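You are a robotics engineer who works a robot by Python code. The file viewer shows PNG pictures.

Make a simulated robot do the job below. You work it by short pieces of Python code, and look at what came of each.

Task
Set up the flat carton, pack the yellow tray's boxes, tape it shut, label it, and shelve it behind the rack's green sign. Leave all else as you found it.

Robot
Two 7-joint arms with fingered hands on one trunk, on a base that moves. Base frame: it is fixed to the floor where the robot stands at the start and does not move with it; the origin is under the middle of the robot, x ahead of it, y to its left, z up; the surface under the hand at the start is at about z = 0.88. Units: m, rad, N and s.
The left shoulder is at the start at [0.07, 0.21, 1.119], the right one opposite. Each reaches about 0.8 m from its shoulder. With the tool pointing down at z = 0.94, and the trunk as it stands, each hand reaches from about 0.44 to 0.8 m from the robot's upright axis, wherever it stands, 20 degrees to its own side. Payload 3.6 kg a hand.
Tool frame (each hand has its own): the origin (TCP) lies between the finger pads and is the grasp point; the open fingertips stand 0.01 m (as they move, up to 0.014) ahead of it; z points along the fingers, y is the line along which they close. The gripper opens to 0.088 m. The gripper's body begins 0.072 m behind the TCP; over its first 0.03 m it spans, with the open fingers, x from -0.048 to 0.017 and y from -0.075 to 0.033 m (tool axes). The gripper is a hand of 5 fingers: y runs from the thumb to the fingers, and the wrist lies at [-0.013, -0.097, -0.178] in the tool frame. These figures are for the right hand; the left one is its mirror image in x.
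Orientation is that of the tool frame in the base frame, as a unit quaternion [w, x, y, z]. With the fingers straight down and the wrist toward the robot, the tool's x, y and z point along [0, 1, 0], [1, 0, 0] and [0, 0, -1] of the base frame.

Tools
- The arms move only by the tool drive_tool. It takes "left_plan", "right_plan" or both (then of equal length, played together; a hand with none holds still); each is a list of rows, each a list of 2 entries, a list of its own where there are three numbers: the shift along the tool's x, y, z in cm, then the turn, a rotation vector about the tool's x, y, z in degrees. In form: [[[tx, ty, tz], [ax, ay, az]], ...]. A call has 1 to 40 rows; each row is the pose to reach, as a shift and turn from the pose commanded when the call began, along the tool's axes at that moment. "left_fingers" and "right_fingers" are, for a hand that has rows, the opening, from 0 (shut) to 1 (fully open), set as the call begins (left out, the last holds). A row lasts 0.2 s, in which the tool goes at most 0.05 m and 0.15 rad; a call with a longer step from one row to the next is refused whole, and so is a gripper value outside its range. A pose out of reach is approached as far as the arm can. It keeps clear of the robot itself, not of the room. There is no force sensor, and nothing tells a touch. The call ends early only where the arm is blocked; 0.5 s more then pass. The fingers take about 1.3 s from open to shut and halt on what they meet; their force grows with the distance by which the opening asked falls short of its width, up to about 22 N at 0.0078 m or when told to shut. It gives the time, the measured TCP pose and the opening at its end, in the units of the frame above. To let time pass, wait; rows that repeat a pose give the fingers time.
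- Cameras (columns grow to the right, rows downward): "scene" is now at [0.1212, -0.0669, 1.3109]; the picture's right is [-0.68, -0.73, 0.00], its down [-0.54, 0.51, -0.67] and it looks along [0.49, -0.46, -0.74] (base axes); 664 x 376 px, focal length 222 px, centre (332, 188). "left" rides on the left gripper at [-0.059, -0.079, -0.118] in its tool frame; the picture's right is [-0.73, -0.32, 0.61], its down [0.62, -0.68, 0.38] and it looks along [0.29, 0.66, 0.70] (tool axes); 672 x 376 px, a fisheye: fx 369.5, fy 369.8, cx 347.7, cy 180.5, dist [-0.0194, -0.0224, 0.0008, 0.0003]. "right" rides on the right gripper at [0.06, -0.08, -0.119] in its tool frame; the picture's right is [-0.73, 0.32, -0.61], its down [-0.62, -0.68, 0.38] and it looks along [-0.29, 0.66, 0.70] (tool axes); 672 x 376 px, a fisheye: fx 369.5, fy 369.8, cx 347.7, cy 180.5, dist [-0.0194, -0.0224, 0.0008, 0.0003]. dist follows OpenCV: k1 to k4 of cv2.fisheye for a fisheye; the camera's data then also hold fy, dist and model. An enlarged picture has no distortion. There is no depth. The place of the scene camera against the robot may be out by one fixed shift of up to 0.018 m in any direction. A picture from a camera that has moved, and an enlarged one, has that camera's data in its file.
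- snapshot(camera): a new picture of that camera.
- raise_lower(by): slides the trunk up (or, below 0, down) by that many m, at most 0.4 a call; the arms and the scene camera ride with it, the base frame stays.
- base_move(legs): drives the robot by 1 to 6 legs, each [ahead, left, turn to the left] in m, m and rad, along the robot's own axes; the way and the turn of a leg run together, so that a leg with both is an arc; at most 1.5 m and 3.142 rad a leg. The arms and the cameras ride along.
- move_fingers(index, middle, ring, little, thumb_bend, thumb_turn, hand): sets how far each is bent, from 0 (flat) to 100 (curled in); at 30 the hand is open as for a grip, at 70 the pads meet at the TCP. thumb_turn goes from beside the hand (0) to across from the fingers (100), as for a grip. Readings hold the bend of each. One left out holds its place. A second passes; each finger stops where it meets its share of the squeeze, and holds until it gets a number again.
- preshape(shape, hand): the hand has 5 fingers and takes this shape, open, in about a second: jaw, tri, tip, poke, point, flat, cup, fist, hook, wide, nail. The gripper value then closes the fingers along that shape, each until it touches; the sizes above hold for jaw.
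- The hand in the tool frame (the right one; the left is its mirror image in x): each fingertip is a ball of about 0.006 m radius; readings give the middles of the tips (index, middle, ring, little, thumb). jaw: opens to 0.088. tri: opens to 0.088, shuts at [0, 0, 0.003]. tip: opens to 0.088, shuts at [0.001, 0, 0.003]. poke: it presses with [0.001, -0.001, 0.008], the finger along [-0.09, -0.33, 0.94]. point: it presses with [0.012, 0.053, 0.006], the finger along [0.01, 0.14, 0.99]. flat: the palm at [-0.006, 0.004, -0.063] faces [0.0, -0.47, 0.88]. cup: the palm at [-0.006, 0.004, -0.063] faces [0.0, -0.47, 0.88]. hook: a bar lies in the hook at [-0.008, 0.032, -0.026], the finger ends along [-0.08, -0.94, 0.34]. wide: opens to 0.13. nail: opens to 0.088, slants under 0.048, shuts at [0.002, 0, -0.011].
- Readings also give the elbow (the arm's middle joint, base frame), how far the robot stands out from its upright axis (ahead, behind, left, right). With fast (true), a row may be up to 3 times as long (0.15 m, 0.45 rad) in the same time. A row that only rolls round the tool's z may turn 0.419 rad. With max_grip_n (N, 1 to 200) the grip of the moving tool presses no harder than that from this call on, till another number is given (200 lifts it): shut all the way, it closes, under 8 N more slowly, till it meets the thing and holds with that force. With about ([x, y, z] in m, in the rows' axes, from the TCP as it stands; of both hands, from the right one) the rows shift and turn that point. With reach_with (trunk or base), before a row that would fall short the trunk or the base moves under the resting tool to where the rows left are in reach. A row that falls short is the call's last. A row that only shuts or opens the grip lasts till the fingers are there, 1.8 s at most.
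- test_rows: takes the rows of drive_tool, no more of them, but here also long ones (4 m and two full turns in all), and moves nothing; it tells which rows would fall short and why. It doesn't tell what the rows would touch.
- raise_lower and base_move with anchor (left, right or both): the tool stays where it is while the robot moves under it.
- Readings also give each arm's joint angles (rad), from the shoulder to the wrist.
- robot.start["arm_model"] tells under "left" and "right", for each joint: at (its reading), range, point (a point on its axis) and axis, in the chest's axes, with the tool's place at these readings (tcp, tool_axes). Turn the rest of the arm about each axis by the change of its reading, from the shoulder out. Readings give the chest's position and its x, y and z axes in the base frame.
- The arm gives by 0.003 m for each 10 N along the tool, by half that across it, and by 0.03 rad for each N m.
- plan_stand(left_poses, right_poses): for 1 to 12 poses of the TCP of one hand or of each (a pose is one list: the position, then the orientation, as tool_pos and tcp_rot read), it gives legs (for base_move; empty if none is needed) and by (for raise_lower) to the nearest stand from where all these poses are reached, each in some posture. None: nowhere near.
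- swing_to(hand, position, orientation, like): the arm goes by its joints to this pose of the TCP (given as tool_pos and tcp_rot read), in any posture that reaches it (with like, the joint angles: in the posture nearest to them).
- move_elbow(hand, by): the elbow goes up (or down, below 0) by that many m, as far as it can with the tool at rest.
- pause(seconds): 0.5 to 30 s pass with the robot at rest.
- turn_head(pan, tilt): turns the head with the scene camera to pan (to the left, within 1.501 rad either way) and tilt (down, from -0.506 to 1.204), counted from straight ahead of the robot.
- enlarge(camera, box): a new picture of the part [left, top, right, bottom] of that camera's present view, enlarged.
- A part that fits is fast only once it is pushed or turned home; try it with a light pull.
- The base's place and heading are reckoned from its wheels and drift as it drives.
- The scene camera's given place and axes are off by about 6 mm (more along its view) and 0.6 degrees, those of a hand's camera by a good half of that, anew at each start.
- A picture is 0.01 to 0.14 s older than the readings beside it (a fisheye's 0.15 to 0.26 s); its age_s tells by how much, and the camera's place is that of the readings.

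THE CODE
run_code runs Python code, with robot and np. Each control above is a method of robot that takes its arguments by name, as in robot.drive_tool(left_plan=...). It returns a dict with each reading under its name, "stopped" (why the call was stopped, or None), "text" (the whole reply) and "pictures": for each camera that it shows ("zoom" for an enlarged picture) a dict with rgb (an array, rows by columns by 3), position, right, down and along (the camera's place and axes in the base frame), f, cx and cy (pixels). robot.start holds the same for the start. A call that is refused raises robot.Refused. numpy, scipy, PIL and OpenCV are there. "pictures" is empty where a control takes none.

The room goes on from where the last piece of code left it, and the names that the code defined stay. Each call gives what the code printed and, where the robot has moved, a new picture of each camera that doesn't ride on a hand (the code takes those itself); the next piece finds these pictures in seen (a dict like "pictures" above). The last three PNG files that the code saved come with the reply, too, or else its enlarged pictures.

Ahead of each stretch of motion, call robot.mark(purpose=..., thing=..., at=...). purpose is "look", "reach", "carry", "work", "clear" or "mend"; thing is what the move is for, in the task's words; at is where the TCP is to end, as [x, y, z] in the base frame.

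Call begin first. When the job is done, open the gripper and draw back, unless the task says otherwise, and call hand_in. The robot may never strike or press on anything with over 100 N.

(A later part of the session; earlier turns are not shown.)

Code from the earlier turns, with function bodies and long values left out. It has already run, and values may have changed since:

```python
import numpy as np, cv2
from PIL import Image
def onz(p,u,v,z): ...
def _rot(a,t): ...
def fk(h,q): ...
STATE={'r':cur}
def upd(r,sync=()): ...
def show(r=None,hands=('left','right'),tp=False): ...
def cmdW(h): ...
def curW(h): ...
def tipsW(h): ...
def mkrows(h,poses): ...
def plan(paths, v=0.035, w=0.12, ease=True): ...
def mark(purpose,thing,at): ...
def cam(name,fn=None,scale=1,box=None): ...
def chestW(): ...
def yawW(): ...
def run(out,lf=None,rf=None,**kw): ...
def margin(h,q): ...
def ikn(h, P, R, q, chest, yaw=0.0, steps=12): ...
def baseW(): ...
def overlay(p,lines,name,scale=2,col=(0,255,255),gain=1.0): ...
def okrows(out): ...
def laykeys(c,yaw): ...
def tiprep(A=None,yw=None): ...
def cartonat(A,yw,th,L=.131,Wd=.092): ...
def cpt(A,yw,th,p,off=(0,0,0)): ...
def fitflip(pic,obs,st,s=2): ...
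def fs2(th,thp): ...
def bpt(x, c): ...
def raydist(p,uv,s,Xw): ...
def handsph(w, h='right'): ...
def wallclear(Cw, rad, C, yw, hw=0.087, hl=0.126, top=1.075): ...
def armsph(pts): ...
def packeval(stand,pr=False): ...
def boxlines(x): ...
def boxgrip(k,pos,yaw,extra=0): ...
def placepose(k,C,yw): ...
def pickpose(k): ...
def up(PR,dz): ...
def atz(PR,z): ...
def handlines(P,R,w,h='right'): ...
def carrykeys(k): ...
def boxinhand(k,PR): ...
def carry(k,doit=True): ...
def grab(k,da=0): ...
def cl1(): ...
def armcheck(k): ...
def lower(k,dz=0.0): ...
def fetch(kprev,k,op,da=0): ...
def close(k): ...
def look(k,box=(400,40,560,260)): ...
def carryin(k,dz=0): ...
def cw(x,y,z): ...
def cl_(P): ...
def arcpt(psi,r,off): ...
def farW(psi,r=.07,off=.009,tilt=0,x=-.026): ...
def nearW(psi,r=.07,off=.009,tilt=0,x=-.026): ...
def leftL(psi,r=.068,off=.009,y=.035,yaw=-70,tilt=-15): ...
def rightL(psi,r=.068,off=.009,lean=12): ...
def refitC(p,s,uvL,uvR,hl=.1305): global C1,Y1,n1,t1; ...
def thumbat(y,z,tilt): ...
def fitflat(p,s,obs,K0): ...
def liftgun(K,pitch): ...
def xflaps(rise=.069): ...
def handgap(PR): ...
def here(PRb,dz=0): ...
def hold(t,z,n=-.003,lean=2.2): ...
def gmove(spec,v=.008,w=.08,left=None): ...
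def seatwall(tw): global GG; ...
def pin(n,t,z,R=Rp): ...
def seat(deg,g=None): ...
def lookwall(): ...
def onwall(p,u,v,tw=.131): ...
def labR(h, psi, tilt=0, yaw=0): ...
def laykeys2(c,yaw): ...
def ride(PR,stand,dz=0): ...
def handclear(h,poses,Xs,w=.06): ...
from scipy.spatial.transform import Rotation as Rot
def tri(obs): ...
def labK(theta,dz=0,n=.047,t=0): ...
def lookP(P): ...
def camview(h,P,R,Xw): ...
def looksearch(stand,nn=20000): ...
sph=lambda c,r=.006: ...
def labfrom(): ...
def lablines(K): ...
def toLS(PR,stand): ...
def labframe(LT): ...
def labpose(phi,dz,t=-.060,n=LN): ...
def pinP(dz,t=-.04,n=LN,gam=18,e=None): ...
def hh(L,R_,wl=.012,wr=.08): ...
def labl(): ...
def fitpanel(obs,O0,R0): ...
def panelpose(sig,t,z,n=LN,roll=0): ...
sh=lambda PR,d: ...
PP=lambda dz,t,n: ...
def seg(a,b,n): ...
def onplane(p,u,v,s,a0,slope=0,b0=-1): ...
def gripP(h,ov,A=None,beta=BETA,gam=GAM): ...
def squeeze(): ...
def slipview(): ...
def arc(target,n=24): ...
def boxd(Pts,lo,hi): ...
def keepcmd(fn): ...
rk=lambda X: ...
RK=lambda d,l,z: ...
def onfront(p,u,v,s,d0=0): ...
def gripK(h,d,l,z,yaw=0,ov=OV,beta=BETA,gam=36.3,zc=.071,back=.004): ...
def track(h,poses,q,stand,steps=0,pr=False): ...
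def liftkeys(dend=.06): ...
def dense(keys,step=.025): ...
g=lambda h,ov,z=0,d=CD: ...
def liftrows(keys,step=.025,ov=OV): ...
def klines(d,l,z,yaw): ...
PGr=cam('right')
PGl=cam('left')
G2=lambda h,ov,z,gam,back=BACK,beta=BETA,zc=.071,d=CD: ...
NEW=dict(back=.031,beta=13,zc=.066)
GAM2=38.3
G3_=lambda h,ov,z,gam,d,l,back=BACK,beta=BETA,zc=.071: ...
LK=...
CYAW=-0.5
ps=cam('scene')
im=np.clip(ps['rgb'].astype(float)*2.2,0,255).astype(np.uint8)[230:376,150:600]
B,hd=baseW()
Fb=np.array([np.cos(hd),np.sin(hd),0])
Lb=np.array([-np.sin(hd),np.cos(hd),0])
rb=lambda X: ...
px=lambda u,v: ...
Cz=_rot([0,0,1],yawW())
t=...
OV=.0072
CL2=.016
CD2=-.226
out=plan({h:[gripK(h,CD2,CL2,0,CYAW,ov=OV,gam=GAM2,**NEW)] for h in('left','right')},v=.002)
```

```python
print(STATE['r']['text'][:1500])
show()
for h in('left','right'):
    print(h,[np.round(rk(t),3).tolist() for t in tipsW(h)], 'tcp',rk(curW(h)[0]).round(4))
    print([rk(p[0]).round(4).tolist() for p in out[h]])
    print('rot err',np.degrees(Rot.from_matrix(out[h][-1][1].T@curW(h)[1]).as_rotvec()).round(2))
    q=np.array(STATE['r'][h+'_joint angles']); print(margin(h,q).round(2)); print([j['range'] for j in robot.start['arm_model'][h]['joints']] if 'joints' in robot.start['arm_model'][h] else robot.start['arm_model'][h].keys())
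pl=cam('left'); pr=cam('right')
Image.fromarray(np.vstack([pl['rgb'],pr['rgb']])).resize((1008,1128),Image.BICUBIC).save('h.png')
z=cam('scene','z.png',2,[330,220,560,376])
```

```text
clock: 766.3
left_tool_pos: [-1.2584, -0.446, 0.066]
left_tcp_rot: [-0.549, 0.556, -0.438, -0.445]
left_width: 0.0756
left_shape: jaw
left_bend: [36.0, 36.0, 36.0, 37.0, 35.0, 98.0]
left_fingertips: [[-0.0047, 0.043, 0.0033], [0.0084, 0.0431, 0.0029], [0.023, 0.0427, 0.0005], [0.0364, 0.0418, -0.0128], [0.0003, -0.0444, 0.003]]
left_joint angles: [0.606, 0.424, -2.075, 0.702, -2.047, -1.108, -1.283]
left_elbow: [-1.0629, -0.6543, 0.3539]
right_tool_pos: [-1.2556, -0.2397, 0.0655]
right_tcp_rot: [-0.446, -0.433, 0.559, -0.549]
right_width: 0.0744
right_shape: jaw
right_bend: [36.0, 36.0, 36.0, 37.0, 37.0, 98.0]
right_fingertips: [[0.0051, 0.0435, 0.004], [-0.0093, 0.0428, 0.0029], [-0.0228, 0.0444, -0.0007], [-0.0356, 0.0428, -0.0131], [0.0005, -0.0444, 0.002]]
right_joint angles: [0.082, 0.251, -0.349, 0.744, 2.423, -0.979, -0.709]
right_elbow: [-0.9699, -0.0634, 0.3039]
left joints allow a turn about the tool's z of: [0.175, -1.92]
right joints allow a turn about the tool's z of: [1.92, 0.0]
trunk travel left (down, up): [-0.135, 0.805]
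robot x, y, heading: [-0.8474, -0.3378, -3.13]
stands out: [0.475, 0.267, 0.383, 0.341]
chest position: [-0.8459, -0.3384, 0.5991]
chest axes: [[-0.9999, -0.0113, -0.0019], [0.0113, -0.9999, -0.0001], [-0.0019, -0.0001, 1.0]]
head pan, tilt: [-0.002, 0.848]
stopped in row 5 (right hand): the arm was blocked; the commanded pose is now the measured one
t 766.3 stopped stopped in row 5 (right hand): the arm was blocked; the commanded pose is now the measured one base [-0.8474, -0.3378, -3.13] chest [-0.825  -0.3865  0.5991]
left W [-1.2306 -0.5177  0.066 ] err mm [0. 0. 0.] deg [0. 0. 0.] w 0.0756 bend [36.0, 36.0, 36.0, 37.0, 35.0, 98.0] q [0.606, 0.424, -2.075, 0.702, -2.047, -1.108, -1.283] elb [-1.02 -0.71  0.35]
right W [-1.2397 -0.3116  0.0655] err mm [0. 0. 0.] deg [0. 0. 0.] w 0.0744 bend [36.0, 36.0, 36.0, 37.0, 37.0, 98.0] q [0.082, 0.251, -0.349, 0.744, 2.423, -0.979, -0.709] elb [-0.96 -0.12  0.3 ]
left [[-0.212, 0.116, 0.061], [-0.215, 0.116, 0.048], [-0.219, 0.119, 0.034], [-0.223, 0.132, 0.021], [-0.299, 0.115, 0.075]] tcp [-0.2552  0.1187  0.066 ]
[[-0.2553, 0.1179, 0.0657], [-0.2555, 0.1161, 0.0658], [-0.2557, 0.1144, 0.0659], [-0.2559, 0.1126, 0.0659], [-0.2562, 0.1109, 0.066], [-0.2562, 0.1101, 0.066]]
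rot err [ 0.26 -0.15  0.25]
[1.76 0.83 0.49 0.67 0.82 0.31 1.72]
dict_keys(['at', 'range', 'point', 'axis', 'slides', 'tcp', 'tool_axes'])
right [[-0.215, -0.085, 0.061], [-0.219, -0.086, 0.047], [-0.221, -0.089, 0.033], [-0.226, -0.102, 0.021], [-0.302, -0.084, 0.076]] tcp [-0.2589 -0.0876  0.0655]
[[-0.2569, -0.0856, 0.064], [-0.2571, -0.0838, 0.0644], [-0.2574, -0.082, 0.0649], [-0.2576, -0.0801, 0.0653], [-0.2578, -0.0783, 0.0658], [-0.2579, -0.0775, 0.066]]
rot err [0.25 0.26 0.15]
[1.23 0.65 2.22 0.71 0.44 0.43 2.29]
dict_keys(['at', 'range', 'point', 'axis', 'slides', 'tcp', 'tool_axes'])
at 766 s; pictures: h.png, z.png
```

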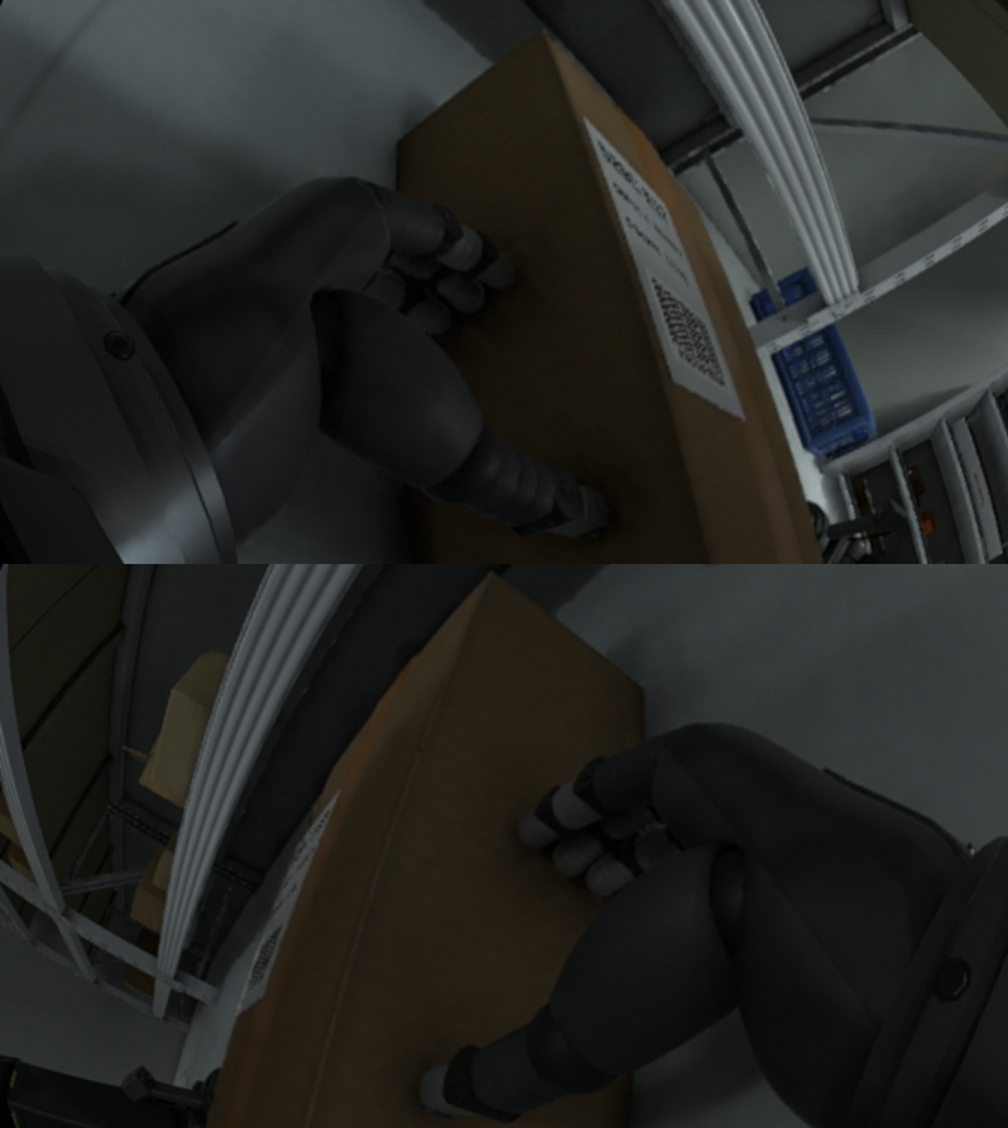

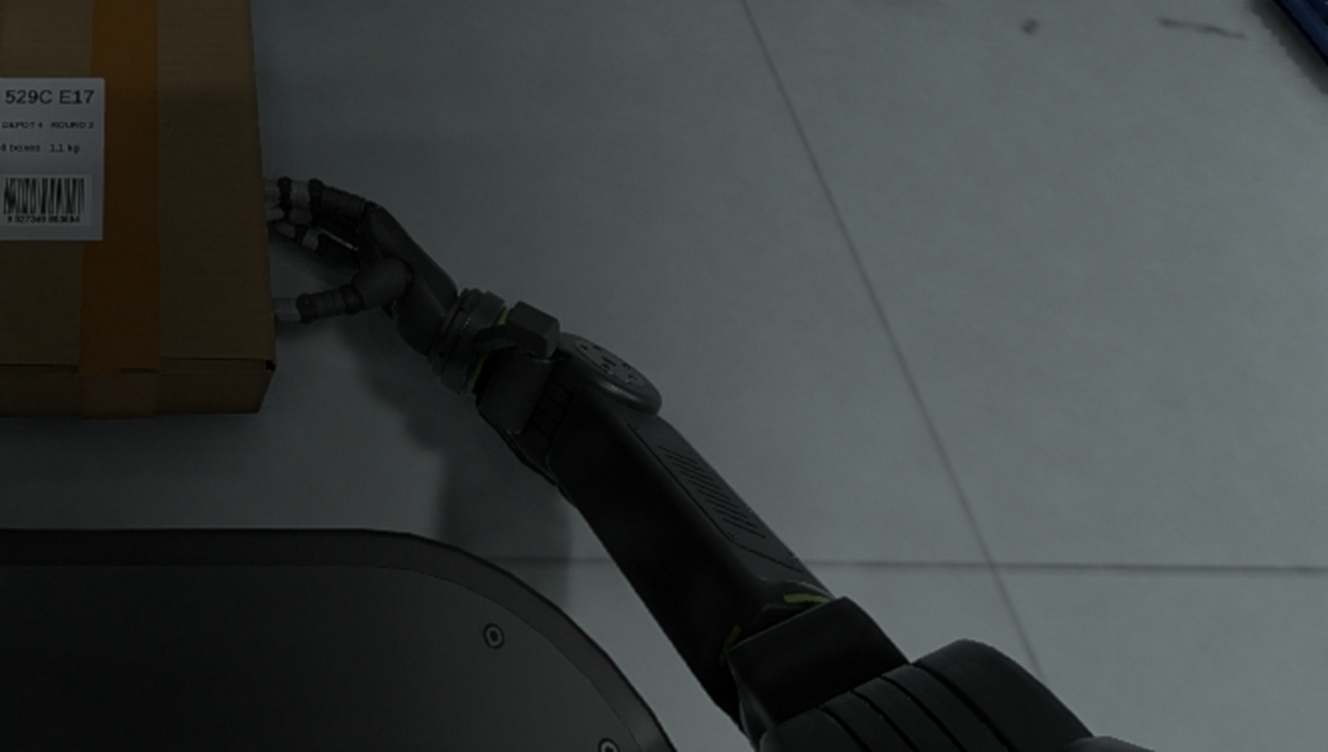

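```python
mark('mend','carton',curW('right')[0])
r=upd(robot.move_elbow(hand='right',by=.05),('left','right')); print(r['text'][:200], r['stopped']); show()
for h in('left','right'):
    q=np.array(STATE['r'][h+'_joint angles']); p,R,pts,_=fk(h,q); pw=(Cz@pts.T).T+chestW()
    print(h,[rb(x).round(3).tolist() for x in pw[[1,3,5]]], margin(h,q).round(2))
    print(h,[np.round(rk(t),3).tolist() for t in tipsW(h)], 'tcp',rk(curW(h)[0]).round(4))
print({k:v for k,v in r.items() if 'allow' in k})
```

```text
clock: 767.4
left_tool_pos: [-1.2584, -0.446, 0.066]
left_tcp_rot: [-0.549, 0.556, -0.438, -0.445]
left_width: 0.0751
left_shape: jaw
left_bend: [36.0, 36.0, 36.0, 37.0, 36.0, 98.0]
left_fingertips: [ None
t 767.4 stopped None base [-0.8474, -0.3378, -3.13] chest [-0.8249 -0.3865  0.5992]
left W [-1.2306 -0.5177  0.066 ] err mm [0. 0. 0.] deg [0. 0. 0.] w 0.0751 bend [36.0, 36.0, 36.0, 37.0, 36.0, 98.0] q [0.604, 0.424, -2.075, 0.7, -2.046, -1.108, -1.283] elb [-1.02 -0.71  0.35]
right W [-1.24   -0.3115  0.0656] err mm [0. 0. 0.] deg [0. 0. 0.] w 0.0733 bend [36.0, 36.0, 36.0, 37.0, 38.0, 98.0] q [0.115, 0.314, -0.546, 0.744, 2.656, -0.935, -0.787] elb [-0.97 -0.1   0.31]
left [[0.067, 0.213, 0.599], [0.22, 0.315, 0.352], [0.314, 0.282, 0.077]] [1.76 0.83 0.49 0.67 0.82 0.31 1.72]
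left [[-0.212, 0.116, 0.061], [-0.215, 0.116, 0.048], [-0.219, 0.119, 0.034], [-0.223, 0.132, 0.021], [-0.299, 0.115, 0.075]] tcp [-0.2552  0.1187  0.066 ]
right [[0.067, -0.208, 0.6], [0.126, -0.289, 0.308], [0.304, -0.275, 0.077]] [1.27 0.72 2.02 0.71 0.21 0.48 2.21]
right [[-0.215, -0.085, 0.061], [-0.219, -0.086, 0.047], [-0.221, -0.089, 0.033], [-0.225, -0.102, 0.021], [-0.301, -0.085, 0.076]] tcp [-0.2586 -0.0877  0.0656]
{}
at 767 s; pictures: scene
```

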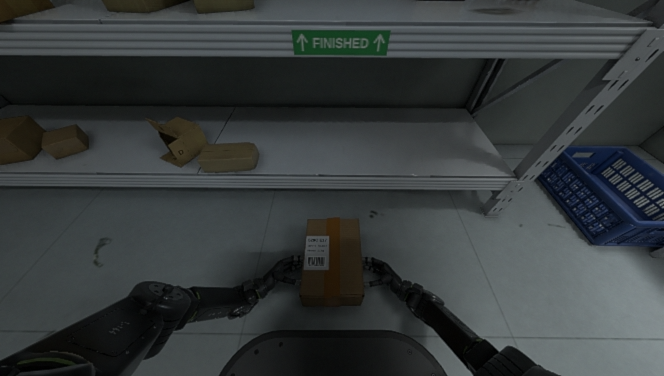

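```python
mark('look','carton',curW('right')[0])
upd(robot.turn_head(pan=0,tilt=.64),('left','right'))
mark('mend','carton',gripK('right',CD2,CL2,0,CYAW,ov=OV,gam=GAM2,**NEW)[0])
out=plan({h:[gripK(h,CD2,CL2,0,CYAW,ov=OV,gam=GAM2,**NEW)] for h in('left','right')},v=.003)
print(len(out['left'])); assert okrows(out)
try:
    run(out)
except RuntimeError as e: print(e)
squeeze(); show()
for h in('left','right'):
    print(h,[np.round(rk(t),3).tolist() for t in tipsW(h)], 'tcp',rk(curW(h)[0]).round(4),'cmd',rk(cmdW(h)[0]).round(4))
PGl=cam('left'); PGr=cam('right')
Image.fromarray(np.vstack([PGl['rgb'],PGr['rgb']])).resize((1008,1128),Image.BICUBIC).save('h.png')
```

```text
5
left err tool mm [ 0.5  1.3 -8.4] rot [0.  0.2 0.3] bend [36.0, 36.0, 36.0, 37.0, 37.0, 98.0] tips [[-0.005, 0.043, 0.003], [0.01, 0.043, 0.003], [0.023, 0.043, 0.0], [-0.0, -0.046, 0.003]]
right err tool mm [-1.7  0.8 -7.6] rot [-0.  -0.3  0.3] bend [36.0, 36.0, 36.0, 37.0, 37.0, 98.0] tips [[0.005, 0.044, 0.004], [-0.009, 0.043, 0.003], [-0.023, 0.044, -0.001], [0.0, -0.045, 0.002]]
span 0.2037 cmd 0.1876
t 770.5 stopped None base [-0.8474, -0.3378, -3.13] chest [-0.8249 -0.387   0.598 ]
left W [-1.2306 -0.5175  0.0653] err mm [-0.5 -8.5 -0.7] deg [-0.2  0.3 -0.1] w 0.0742 bend [36.0, 36.0, 36.0, 37.0, 37.0, 98.0] q [0.606, 0.428, -2.073, 0.71, -2.044, -1.101, -1.293] elb [-1.03 -0.71  0.35]
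right W [-1.2408 -0.3141  0.0642] err mm [-0.7  7.6 -1.8] deg [ 0.3 -0.2  0. ] w 0.0741 bend [36.0, 36.0, 36.0, 37.0, 37.0, 98.0] q [0.087, 0.281, -0.429, 0.763, 2.512, -0.941, -0.733] elb [-0.97 -0.11  0.3 ]
left [[-0.212, 0.116, 0.06], [-0.216, 0.116, 0.047], [-0.219, 0.119, 0.033], [-0.223, 0.132, 0.021], [-0.3, 0.115, 0.076]] tcp [-0.2552  0.1185  0.0653] cmd [-0.2562  0.1101  0.066 ]
right [[-0.214, -0.083, 0.059], [-0.218, -0.083, 0.046], [-0.22, -0.087, 0.032], [-0.225, -0.1, 0.02], [-0.301, -0.082, 0.074]] tcp [-0.2577 -0.0852  0.0642] cmd [-0.2579 -0.0775  0.066 ]
at 771 s; pictures: scene, h.png
```

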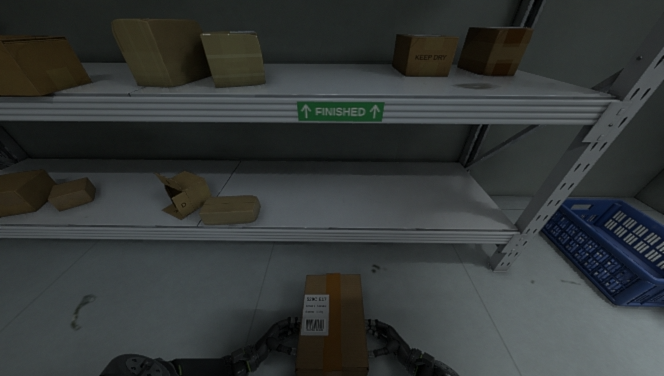

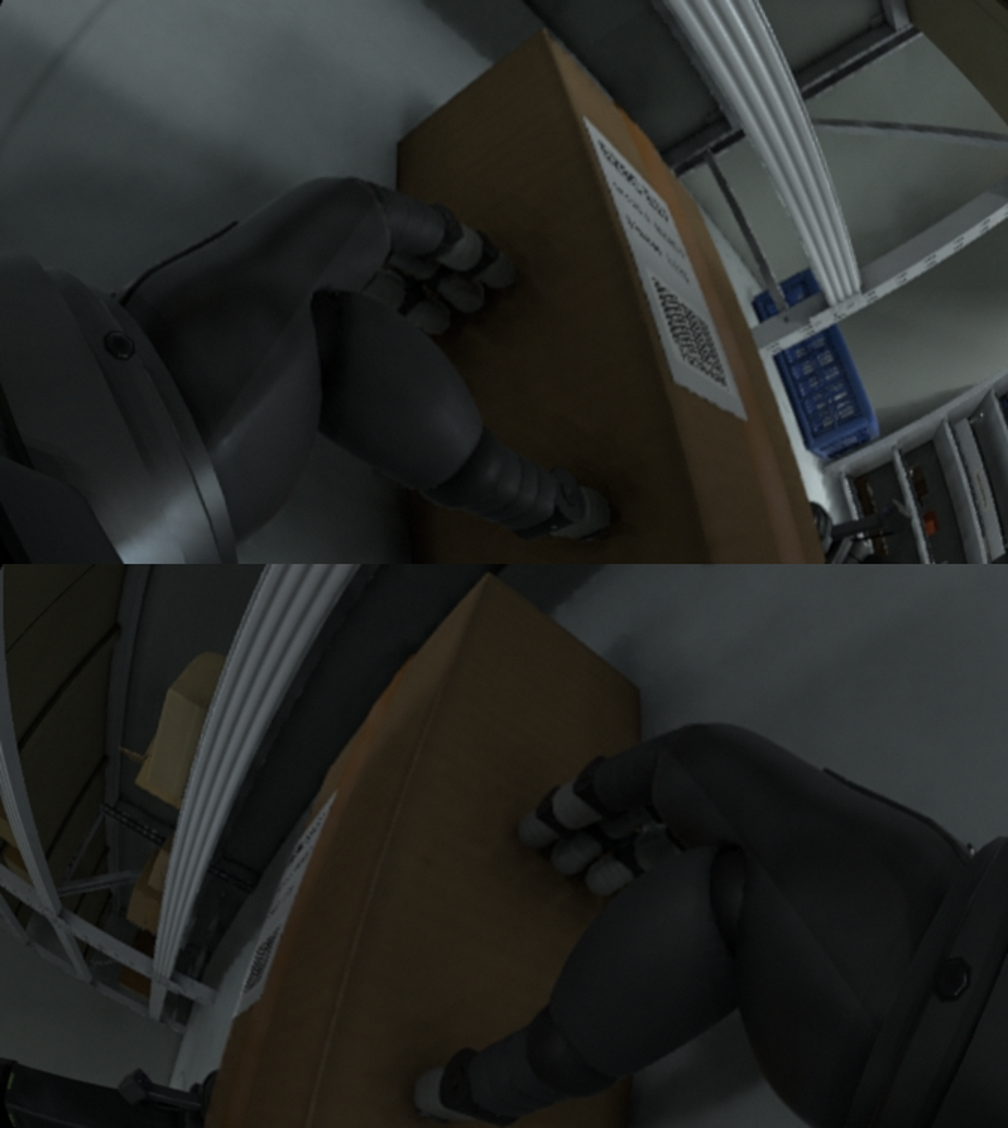

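```python
def lrows(LK,step=.04): return {h:[gripK(h,d,l,z,yaw,ov=OV,gam=GAM2,**NEW) for d,l,z,yaw in dense(LK,step)*[1,1,1,1000]] for h in('left','right')}
def elb(h,poses,steps=2):
    q=np.array(STATE['r'][h+'_joint angles']); o=[]
    for P,R in poses:
        q,e,pts=ikn(h,P,R,np.array(q),chestW(),yawW(),steps=steps); o.append((rb(P).round(2),rb(pts[3]).round(3),rb(pts[5]).round(3),q.round(2),round(e,4)))
    return o
for name,LKx in dict(straight=LK,right=[(CD2,CL2,0,-.0005),(-.212,-.01,.035,0),(-.185,-.06,.15,0),(-.18,-.06,.3,0),(-.18,-.02,.55,0),(-.17,-.01,.685,0),(-.10,-.01,.703,0),(.07,-.01,.695,0)]).items():
    lr=lrows(LKx); print(name)
    for o in elb('right',lr['right'])[::2]: print('  ',*o)
t=robot.test_rows(**{h+'_plan':mkrows(h,lr[h][:5]) for h in lr}); print(t['text'][:1200]); print(t.keys())
```

```text
straight
   [ 0.4  -0.09  0.07] [ 0.107 -0.267  0.299] [ 0.298 -0.265  0.076] [ 0.04  0.22 -0.28  0.8   2.35 -0.95 -0.69] 0.0
   [ 0.41 -0.09  0.15] [ 0.054 -0.304  0.306] [ 0.302 -0.266  0.156] [-0.14  0.34 -0.27  1.34  2.2  -0.73 -0.34] 0.0001
   [ 0.42 -0.09  0.23] [ 0.04  -0.342  0.323] [ 0.309 -0.267  0.236] [-0.2   0.48 -0.28  1.69  2.04 -0.57  0.01] 0.0001
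   [ 0.42 -0.1   0.31] [ 0.058 -0.4    0.358] [ 0.317 -0.27   0.315] [-0.15  0.71 -0.37  1.95  1.93 -0.37  0.37] 0.0001
   [ 0.43 -0.1   0.38] [ 0.103 -0.462  0.428] [ 0.323 -0.272  0.395] [ 0.07  1.02 -0.57  2.16  1.71 -0.14  0.88] 0.0001
   [ 0.43 -0.1   0.46] [ 0.122 -0.48   0.467] [ 0.33  -0.274  0.475] [ 0.22  1.14 -0.53  2.3   1.21 -0.22  1.61] 0.0
   [ 0.44 -0.1   0.54] [ 0.142 -0.488  0.496] [ 0.336 -0.277  0.555] [ 0.43  1.2  -0.47  2.36  1.26 -0.37  1.81] 0.0001
   [ 0.45 -0.1   0.62] [ 0.165 -0.495  0.547] [ 0.343 -0.279  0.634] [ 0.87  1.27 -0.66  2.34  1.42 -0.45  1.92] 0.0
   [ 0.45 -0.11  0.72] [ 0.19  -0.49   0.597] [ 0.352 -0.282  0.726] [ 1.41  1.24 -0.92  2.21  1.65 -0.58  1.93] 0.0
   [ 0.49 -0.11  0.76] [ 0.213 -0.477  0.632] [ 0.385 -0.287  0.772] [ 1.71  1.15 -1.14  2.    1.83 -0.61  1.8 ] 0.0
   [ 0.58 -0.12  0.77] [ 0.27  -0.437  0.632] [ 0.477 -0.292  0.779] [ 1.67  0.93 -1.12  1.61  1.95 -0.68  1.5 ] 0.0001
   [ 0.68 -0.12  0.77] [ 0.328 -0.366  0.637] [ 0.575 -0.295  0.776] [ 1.66  0.62 -1.06  1.06  2.07 -0.83  1.13] 0.0
   [ 0.7  -0.12  0.73] [ 0.34  -0.347  0.624] [ 0.602 -0.296  0.743] [ 1.61  0.55 -1.03  0.92  2.1  -0.84  0.99] 0.0
right
   [ 0.41 -0.09  0.07] [ 0.115 -0.266  0.3  ] [ 0.304 -0.267  0.076] [ 0.07  0.22 -0.29  0.76  2.34 -0.97 -0.68] 0.0
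   [ 0.43 -0.14  0.13] [ 0.09  -0.31   0.309] [ 0.329 -0.311  0.14 ] [-0.02  0.36 -0.23  1.11  2.24 -0.89 -0.39] 0.0001
   [ 0.45 -0.17  0.2 ] [ 0.075 -0.348  0.324] [ 0.346 -0.343  0.212] [-0.08  0.49 -0.17  1.4   2.15 -0.83 -0.11] 0.0
   [ 0.45 -0.17  0.28] [ 0.067 -0.388  0.349] [ 0.35  -0.344  0.29 ] [-0.12  0.64 -0.17  1.69  2.11 -0.69  0.16] 0.0
   [ 0.45 -0.17  0.36] [ 0.073 -0.431  0.387] [ 0.352 -0.344  0.371] [-0.11  0.83 -0.17  1.92  2.06 -0.55  0.44] 0.0
   [ 0.45 -0.16  0.44] [ 0.088 -0.462  0.426] [ 0.352 -0.338  0.45 ] [-0.04  0.99 -0.15  2.11  1.93 -0.47  0.8 ] 0.0
   [ 0.45 -0.15  0.52] [ 0.116 -0.49   0.485] [ 0.352 -0.322  0.528] [ 0.18  1.19 -0.26  2.23  1.78 -0.37  1.21] 0.0
   [ 0.45 -0.13  0.6 ] [ 0.144 -0.497  0.528] [ 0.352 -0.307  0.607] [ 0.58  1.27 -0.44  2.28  1.63 -0.43  1.6 ] 0.0
   [ 0.46 -0.12  0.68] [ 0.174 -0.495  0.574] [ 0.354 -0.298  0.695] [ 1.15  1.27 -0.74  2.23  1.69 -0.55  1.8 ] 0.0
   [ 0.47 -0.12  0.75] [ 0.195 -0.487  0.619] [ 0.363 -0.294  0.763] [ 1.61  1.22 -1.03  2.09  1.81 -0.62  1.83] 0.0
   [ 0.55 -0.12  0.77] [ 0.248 -0.455  0.631] [ 0.443 -0.295  0.779] [ 1.67  1.02 -1.12  1.76  1.92 -0.67  1.6 ] 0.0
   [ 0.62 -0.12  0.77] [ 0.297 -0.41   0.63 ] [ 0.522 -0.296  0.778] [ 1.65  0.8  -1.09  1.39  2.01 -0.74  1.34] 0.0
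   [ 0.7  -0.12  0.76] [ 0.343 -0.337  0.642] [ 0.602 -0.296  0.771] [ 1.67  0.51 -1.03  0.84  2.09 -0.89  1.  ] 0.0
every row is in reach
left fingertips at the last pose, as now bent (base frame): [[-1.339, -0.358, 0.197], [-1.335, -0.359, 0.183], [-1.332, -0.362, 0.169], [-1.328, -0.375, 0.157], [-1.252, -0.358, 0.212]]
right fingertips at the last pose, as now bent (base frame): [[-1.34, -0.18, 0.196], [-1.337, -0.179, 0.183], [-1.335, -0.175, 0.169], [-1.331, -0.162, 0.156], [-1.253, -0.179, 0.211]]
dict_keys(['stopped', 'text', 'every row is in reach', 'left fingertips at the last pose, as now bent (base frame)', 'right fingertips at the last pose, as now bent (base frame)', 'pictures'])
at 771 s; pictures: scene
```

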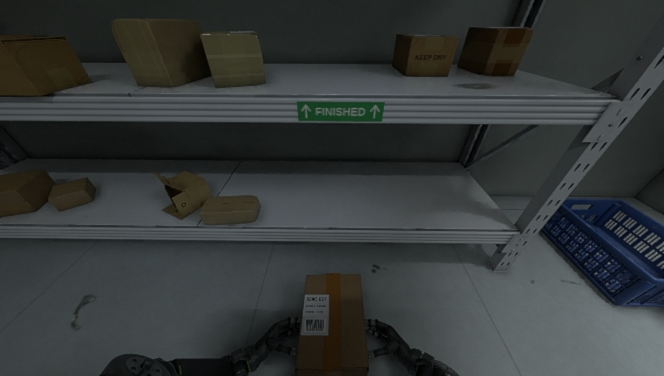

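```python
LK=[(CD2,CL2,0,-.0005),(-.215,-.005,.035,0),(-.19,-.045,.15,0),(-.185,-.045,.3,0),(-.185,-.02,.55,0),(-.175,-.01,.685,0),(-.10,-.01,.703,0),(.07,-.01,.695,0),(.07,-.01,.667,0)]
lr=lrows(LK)
for st in(0,2):
  for h in lr:
    print(h,st)
    for o in elb(h,lr[h],st)[::2]: print('  ',*o)
print(okrows(lr))
```

```text
left 0
   [0.41 0.09 0.07] [0.221 0.314 0.351] [0.313 0.272 0.077] [ 0.61  0.42 -2.07  0.73 -2.03 -1.08 -1.31] 0.0001
   [0.43 0.06 0.13] [0.243 0.361 0.393] [0.33  0.234 0.144] [ 0.75  0.59 -1.99  1.21 -1.94 -0.84 -1.54] 0.0001
   [0.45 0.03 0.21] [0.249 0.392 0.425] [0.345 0.21  0.217] [ 0.85  0.71 -1.9   1.53 -1.8  -0.64 -1.73] 0.0
   [0.45 0.03 0.28] [0.241 0.426 0.459] [0.349 0.21  0.294] [ 0.93  0.85 -1.81  1.81 -1.6  -0.48 -1.93] 0.0001
   [0.45 0.03 0.36] [0.234 0.45  0.493] [0.351 0.21  0.373] [ 1.04  0.97 -1.73  2.04 -1.23 -0.36 -2.24] 0.0001
   [0.45 0.04 0.44] [0.235 0.466 0.544] [0.351 0.214 0.451] [ 1.3   1.05 -1.81  2.21 -0.81 -0.34 -2.49] 0.0
   [0.45 0.05 0.52] [0.225 0.477 0.601] [0.351 0.223 0.529] [ 1.66  1.12 -1.94  2.32 -0.46 -0.3  -2.62] 0.0
   [0.45 0.06 0.6 ] [0.206 0.481 0.66 ] [0.351 0.233 0.607] [ 2.09  1.14 -2.12  2.35 -0.12 -0.22 -2.7 ] 0.0
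   [0.45 0.06 0.68] [0.175 0.47  0.729] [0.353 0.24  0.694] [ 2.57  1.06 -2.35  2.28  0.18 -0.08 -2.71] 0.0001
   [0.46 0.07 0.75] [0.152 0.448 0.778] [0.362 0.244 0.762] [ 2.81  0.93 -2.47  2.14  0.3   0.08 -2.63] 0.0
   [0.54 0.07 0.77] [0.203 0.418 0.783] [0.439 0.244 0.779] [ 2.59  0.8  -2.35  1.81  0.31  0.22 -2.65] 0.0
   [0.64 0.07 0.77] [0.272 0.368 0.767] [0.537 0.243 0.778] [ 2.33  0.6  -2.25  1.34  0.32  0.42 -2.69] 0.0001
   [0.7  0.07 0.76] [0.322 0.311 0.74 ] [0.605 0.243 0.773] [ 2.14  0.4  -2.22  0.87  0.33  0.63 -2.68] 0.0001
right 0
   [ 0.41 -0.09  0.07] [ 0.12  -0.278  0.303] [ 0.304 -0.267  0.076] [ 0.09  0.27 -0.43  0.76  2.51 -0.94 -0.74] 0.0
   [ 0.43 -0.13  0.13] [ 0.095 -0.337  0.32 ] [ 0.326 -0.305  0.144] [ 0.01  0.47 -0.45  1.16  2.5  -0.78 -0.49] 0.0001
   [ 0.44 -0.15  0.21] [ 0.087 -0.387  0.349] [ 0.341 -0.329  0.217] [-0.03  0.67 -0.45  1.45  2.5  -0.64 -0.29] 0.0
   [ 0.45 -0.15  0.28] [ 0.087 -0.43   0.386] [ 0.345 -0.329  0.294] [-0.03  0.85 -0.46  1.74  2.5  -0.47 -0.1 ] 0.0
   [ 0.45 -0.15  0.36] [ 0.097 -0.468  0.436] [ 0.347 -0.329  0.373] [ 0.03  1.05 -0.48  1.97  2.52 -0.32  0.1 ] 0.0
   [ 0.45 -0.15  0.44] [ 0.113 -0.495  0.497] [ 0.347 -0.325  0.451] [ 0.2   1.26 -0.56  2.14  2.54 -0.19  0.31] 0.0001
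   [ 0.45 -0.14  0.52] [ 0.128 -0.507  0.56 ] [ 0.347 -0.316  0.529] [ 0.77  1.42 -0.98  2.26  2.39 -0.11  0.7 ] 0.0002
   [ 0.45 -0.13  0.6 ] [ 0.136 -0.508  0.595] [ 0.347 -0.306  0.607] [ 1.44  1.44 -1.4   2.3   1.84 -0.19  1.49] 0.0
   [ 0.45 -0.12  0.68] [ 0.155 -0.502  0.614] [ 0.349 -0.299  0.694] [ 1.64  1.37 -1.3   2.25  1.8  -0.4   1.76] 0.0001
   [ 0.46 -0.12  0.75] [ 0.183 -0.491  0.633] [ 0.357 -0.294  0.762] [ 1.77  1.26 -1.22  2.12  1.86 -0.56  1.82] 0.0
   [ 0.54 -0.12  0.77] [ 0.238 -0.46   0.64 ] [ 0.435 -0.295  0.779] [ 1.74  1.05 -1.21  1.79  1.96 -0.62  1.6 ] 0.0
   [ 0.64 -0.12  0.77] [ 0.3   -0.405  0.639] [ 0.533 -0.296  0.778] [ 1.69  0.78 -1.16  1.33  2.08 -0.73  1.27] 0.0001
   [ 0.7  -0.12  0.76] [ 0.34  -0.341  0.647] [ 0.601 -0.296  0.773] [ 1.7   0.53 -1.09  0.85  2.16 -0.87  0.99] 0.0001
left 2
   [0.41 0.09 0.07] [0.211 0.319 0.347] [0.313 0.272 0.076] [ 0.55  0.44 -1.9   0.73 -2.19 -1.03 -1.27] 0.0
   [0.43 0.06 0.13] [0.217 0.368 0.378] [0.33  0.234 0.144] [ 0.62  0.62 -1.74  1.21 -2.17 -0.73 -1.46] 0.0001
   [0.45 0.03 0.21] [0.217 0.397 0.402] [0.345 0.21  0.217] [ 0.66  0.74 -1.61  1.53 -2.03 -0.5  -1.64] 0.0
   [0.45 0.03 0.28] [0.202 0.427 0.423] [0.349 0.21  0.294] [ 0.64  0.86 -1.43  1.81 -1.82 -0.28 -1.85] 0.0002
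   [0.45 0.03 0.36] [0.216 0.45  0.47 ] [0.351 0.21  0.373] [ 0.85  0.97 -1.51  2.04 -1.17 -0.26 -2.37] 0.0
   [0.45 0.04 0.44] [0.242 0.463 0.558] [0.351 0.214 0.451] [ 1.4   1.04 -1.93  2.21 -0.88 -0.38 -2.38] 0.0
   [0.45 0.05 0.52] [0.229 0.474 0.618] [0.351 0.223 0.529] [ 1.78  1.09 -2.08  2.32 -0.6  -0.33 -2.44] 0.0
   [0.45 0.06 0.6 ] [0.205 0.478 0.672] [0.351 0.233 0.607] [ 2.17  1.11 -2.21  2.35 -0.29 -0.23 -2.51] 0.0
   [0.45 0.06 0.68] [0.174 0.468 0.733] [0.353 0.24  0.694] [ 2.59  1.04 -2.38  2.28 -0.03 -0.08 -2.49] 0.0
   [0.46 0.07 0.75] [0.156 0.453 0.769] [0.361 0.244 0.762] [ 2.77  0.96 -2.41  2.14 -0.27  0.07 -2.08] 0.0
   [0.54 0.07 0.77] [0.222 0.437 0.743] [0.439 0.244 0.779] [ 2.38  0.9  -2.05  1.81 -0.6   0.24 -1.86] 0.0
   [0.64 0.07 0.77] [0.302 0.392 0.685] [0.537 0.243 0.778] [ 1.92  0.71 -1.55  1.34 -0.83  0.51 -1.91] 0.0
   [0.7  0.07 0.76] [0.343 0.327 0.672] [0.605 0.243 0.773] [ 1.82  0.47 -1.41  0.87 -0.74  0.7  -2.17] 0.0001
right 2
   [ 0.41 -0.09  0.07] [ 0.115 -0.266  0.3  ] [ 0.304 -0.267  0.076] [ 0.07  0.22 -0.29  0.76  2.34 -0.97 -0.68] 0.0
   [ 0.43 -0.13  0.13] [ 0.084 -0.31   0.309] [ 0.326 -0.305  0.144] [-0.04  0.36 -0.24  1.16  2.23 -0.87 -0.37] 0.0001
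   [ 0.44 -0.15  0.21] [ 0.069 -0.346  0.324] [ 0.341 -0.329  0.217] [-0.1   0.49 -0.19  1.45  2.13 -0.79 -0.08] 0.0
   [ 0.45 -0.15  0.28] [ 0.064 -0.388  0.349] [ 0.345 -0.329  0.294] [-0.13  0.65 -0.2   1.74  2.08 -0.64  0.19] 0.0
   [ 0.45 -0.15  0.36] [ 0.074 -0.433  0.389] [ 0.347 -0.329  0.373] [-0.1   0.84 -0.21  1.97  2.02 -0.5   0.48] 0.0
   [ 0.45 -0.15  0.44] [ 0.091 -0.465  0.431] [ 0.347 -0.325  0.451] [-0.03  1.01 -0.2   2.14  1.88 -0.42  0.85] 0.0
   [ 0.45 -0.14  0.52] [ 0.116 -0.492  0.49 ] [ 0.347 -0.316  0.529] [ 0.19  1.21 -0.28  2.26  1.74 -0.34  1.26] 0.0
   [ 0.45 -0.13  0.6 ] [ 0.141 -0.499  0.53 ] [ 0.347 -0.306  0.607] [ 0.55  1.29 -0.42  2.3   1.62 -0.42  1.62] 0.0
   [ 0.45 -0.12  0.68] [ 0.17  -0.497  0.574] [ 0.349 -0.299  0.694] [ 1.12  1.29 -0.71  2.25  1.68 -0.55  1.81] 0.0
   [ 0.46 -0.12  0.75] [ 0.192 -0.488  0.618] [ 0.358 -0.294  0.762] [ 1.59  1.23 -1.01  2.12  1.8  -0.63  1.85] 0.0
   [ 0.54 -0.12  0.77] [ 0.239 -0.46   0.637] [ 0.435 -0.295  0.779] [ 1.72  1.05 -1.18  1.79  1.94 -0.64  1.61] 0.0
   [ 0.64 -0.12  0.77] [ 0.301 -0.404  0.636] [ 0.533 -0.296  0.778] [ 1.68  0.78 -1.14  1.33  2.06 -0.74  1.28] 0.0001
   [ 0.7  -0.12  0.76] [ 0.341 -0.34   0.646] [ 0.601 -0.296  0.773] [ 1.69  0.53 -1.07  0.85  2.14 -0.87  0.99] 0.0001
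True
at 771 s; pictures: scene
```

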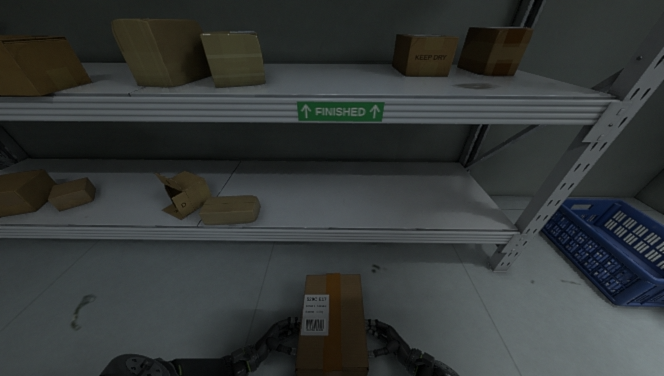

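```python
GK=lambda h,d,l,z,yaw=0,ov=None:gripK(h,d,l,z,yaw,ov=OV if ov is None else ov,gam=GAM2,**NEW)
mark('carry','carton',GK('right',.07,-.01,.667)[0])
out=plan({h:[GK(h,CD2+.002,CL2-.004,.012,-.5),GK(h,-.214,-.008,.042,0)] for h in('left','right')},v=[.005,.011]); assert okrows(out)
try: run(out)
except RuntimeError as e: print(e)
squeeze(); show()
PGl2,PGr2=slipview()
PF=cam('scene',None,1,(240,240,440,376)); overlay(PF,klines(-.208,-.008,.037,0),'f.png',2,gain=2.0)
```

```text
left err tool mm [ 2.9 -0.7 -9.5] rot [ 0.1  1.  -0.4] bend [36.0, 37.0, 36.0, 37.0, 36.0, 97.0] tips [[-0.005, 0.043, 0.003], [0.008, 0.044, 0.004], [0.023, 0.043, 0.0], [-0.001, -0.044, 0.002]]
right err tool mm [-2.2 -1.  -7.3] rot [ 0.  -0.2  0.1] bend [36.0, 36.0, 36.0, 37.0, 36.0, 98.0] tips [[0.005, 0.044, 0.004], [-0.009, 0.043, 0.003], [-0.023, 0.044, -0.001], [0.001, -0.045, 0.001]]
span 0.2044 cmd 0.1876
t 772.6 stopped None base [-0.8474, -0.3378, -3.13] chest [-0.8254 -0.3868  0.5994]
left W [-1.2407 -0.4948  0.1054] err mm [ 2.1 -9.4 -2.6] deg [-0.9 -0.5 -0.3] w 0.0743 bend [36.0, 37.0, 36.0, 37.0, 36.0, 97.0] q [0.709, 0.562, -2.026, 1.07, -1.991, -0.922, -1.461] elb [-1.04 -0.75  0.38]
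right W [-1.2532 -0.2908  0.1061] err mm [ 1.2  7.4 -1.9] deg [ 0.2 -0.1  0.1] w 0.0749 bend [36.0, 36.0, 36.0, 37.0, 36.0, 98.0] q [0.012, 0.386, -0.386, 1.028, 2.429, -0.86, -0.546] elb [-0.95 -0.08  0.31]
at 773 s; pictures: scene, slip.png, f.png
```

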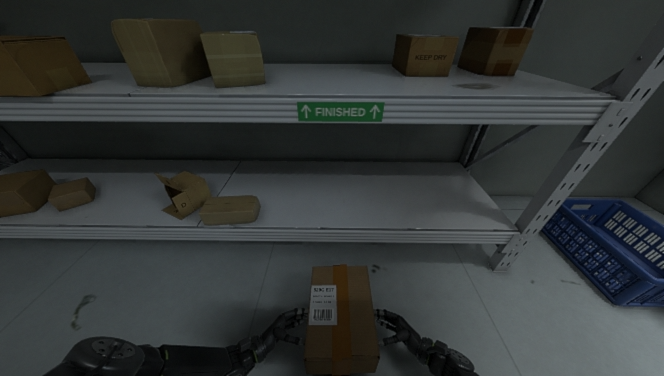

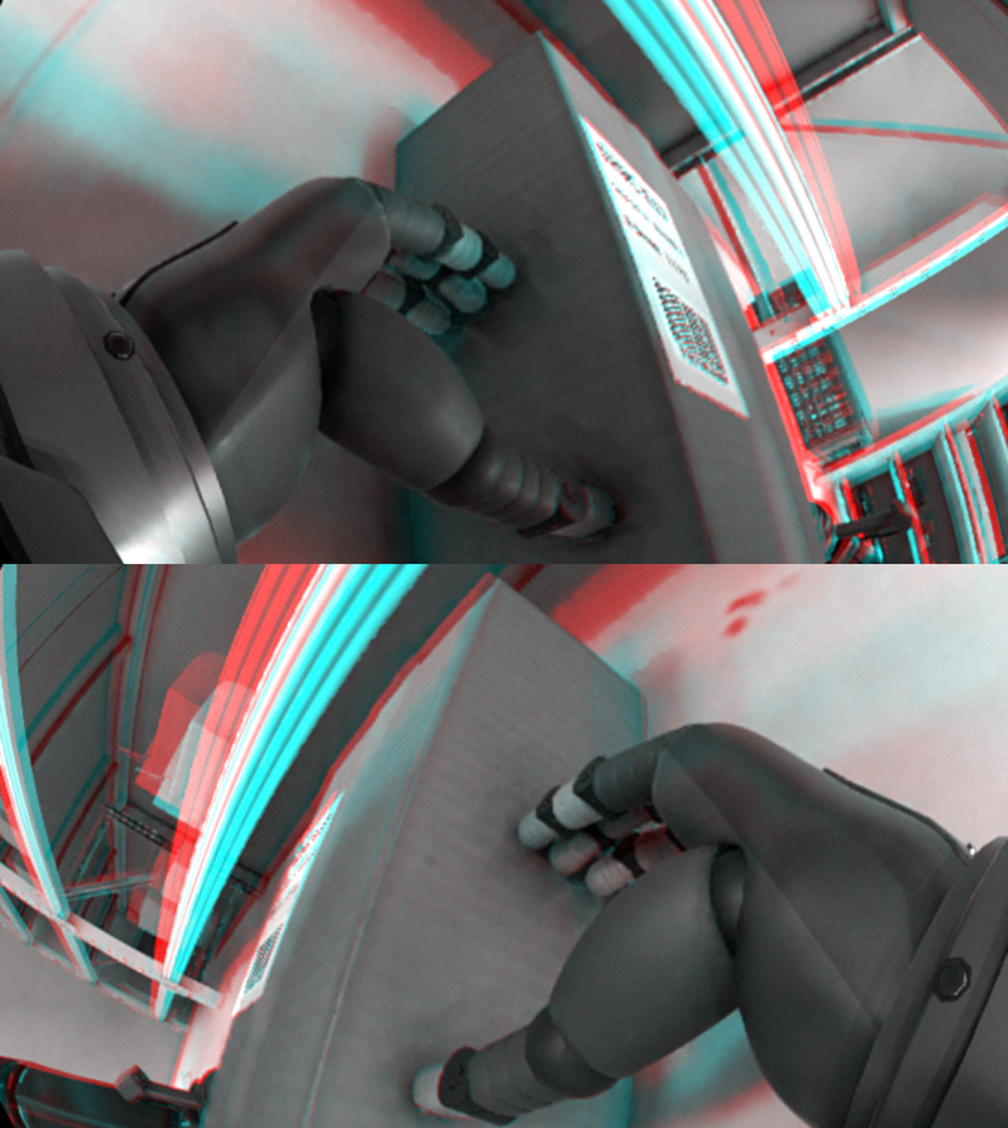

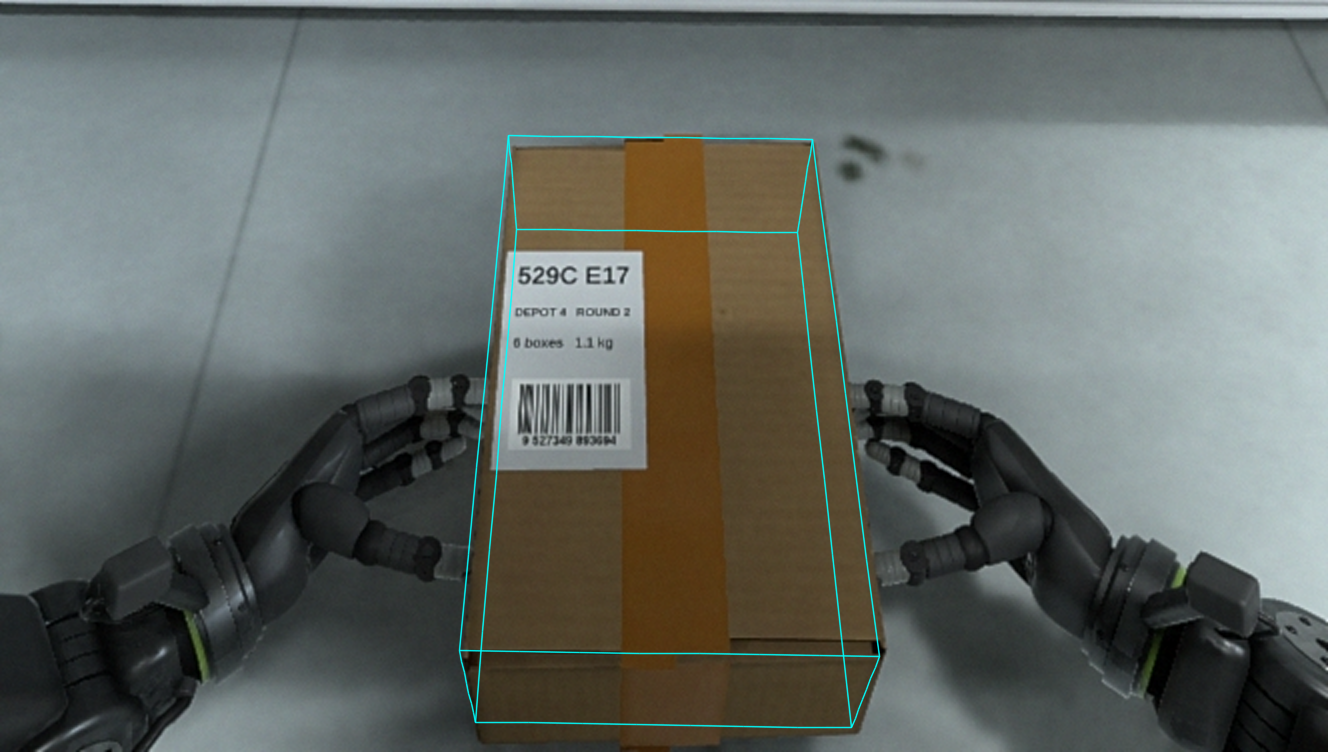

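```python
out=plan({h:[GK(h,-.195,-.042,.15),GK(h,-.192,-.045,.30)] for h in('left','right')},v=.02); print(len(out['left'])); assert okrows(out)
try: run(out)
except RuntimeError as e: print(e)
squeeze(); show()
PGl2,PGr2=slipview()
PF=cam('scene',None,1,(230,170,490,376)); overlay(PF,klines(-.188,-.045,.297,0),'f.png',1.6,gain=2.0)
```

```text
15
left err tool mm [ 1.8 -0.4 -8.7] rot [ 0.1  0.8 -0.2] bend [36.0, 36.0, 36.0, 37.0, 37.0, 98.0] tips [[-0.005, 0.043, 0.003], [0.009, 0.044, 0.003], [0.023, 0.043, 0.0], [-0.0, -0.044, 0.002]]
right err tool mm [-4.4  1.  -8.9] rot [ 0.3 -0.3  0.4] bend [36.0, 36.0, 36.0, 37.0, 36.0, 98.0] tips [[0.005, 0.044, 0.004], [-0.009, 0.044, 0.004], [-0.023, 0.044, -0.001], [0.0, -0.044, 0.002]]
span 0.2052 cmd 0.1876
t 776.5 stopped None base [-0.8474, -0.3378, -3.13] chest [-0.8257 -0.3858  0.5988]
left W [-1.2655 -0.4585  0.3644] err mm [ 1.5 -8.6 -1.6] deg [-0.8 -0.3 -0.3] w 0.0745 bend [36.0, 36.0, 36.0, 37.0, 37.0, 98.0] q [1.038, 1.018, -1.738, 2.08, -1.237, -0.347, -2.241] elb [-1.02 -0.86  0.5 ]
right W [-1.279  -0.2538  0.3615] err mm [-0.4  8.9 -4.5] deg [ 0.2 -0.4  0.3] w 0.076 bend [36.0, 36.0, 36.0, 37.0, 36.0, 98.0] q [-0.056, 1.04, -0.38, 1.986, 2.423, -0.36, 0.182] elb [-0.94  0.08  0.43]
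at 776 s; pictures: scene, slip.png, f.png
```

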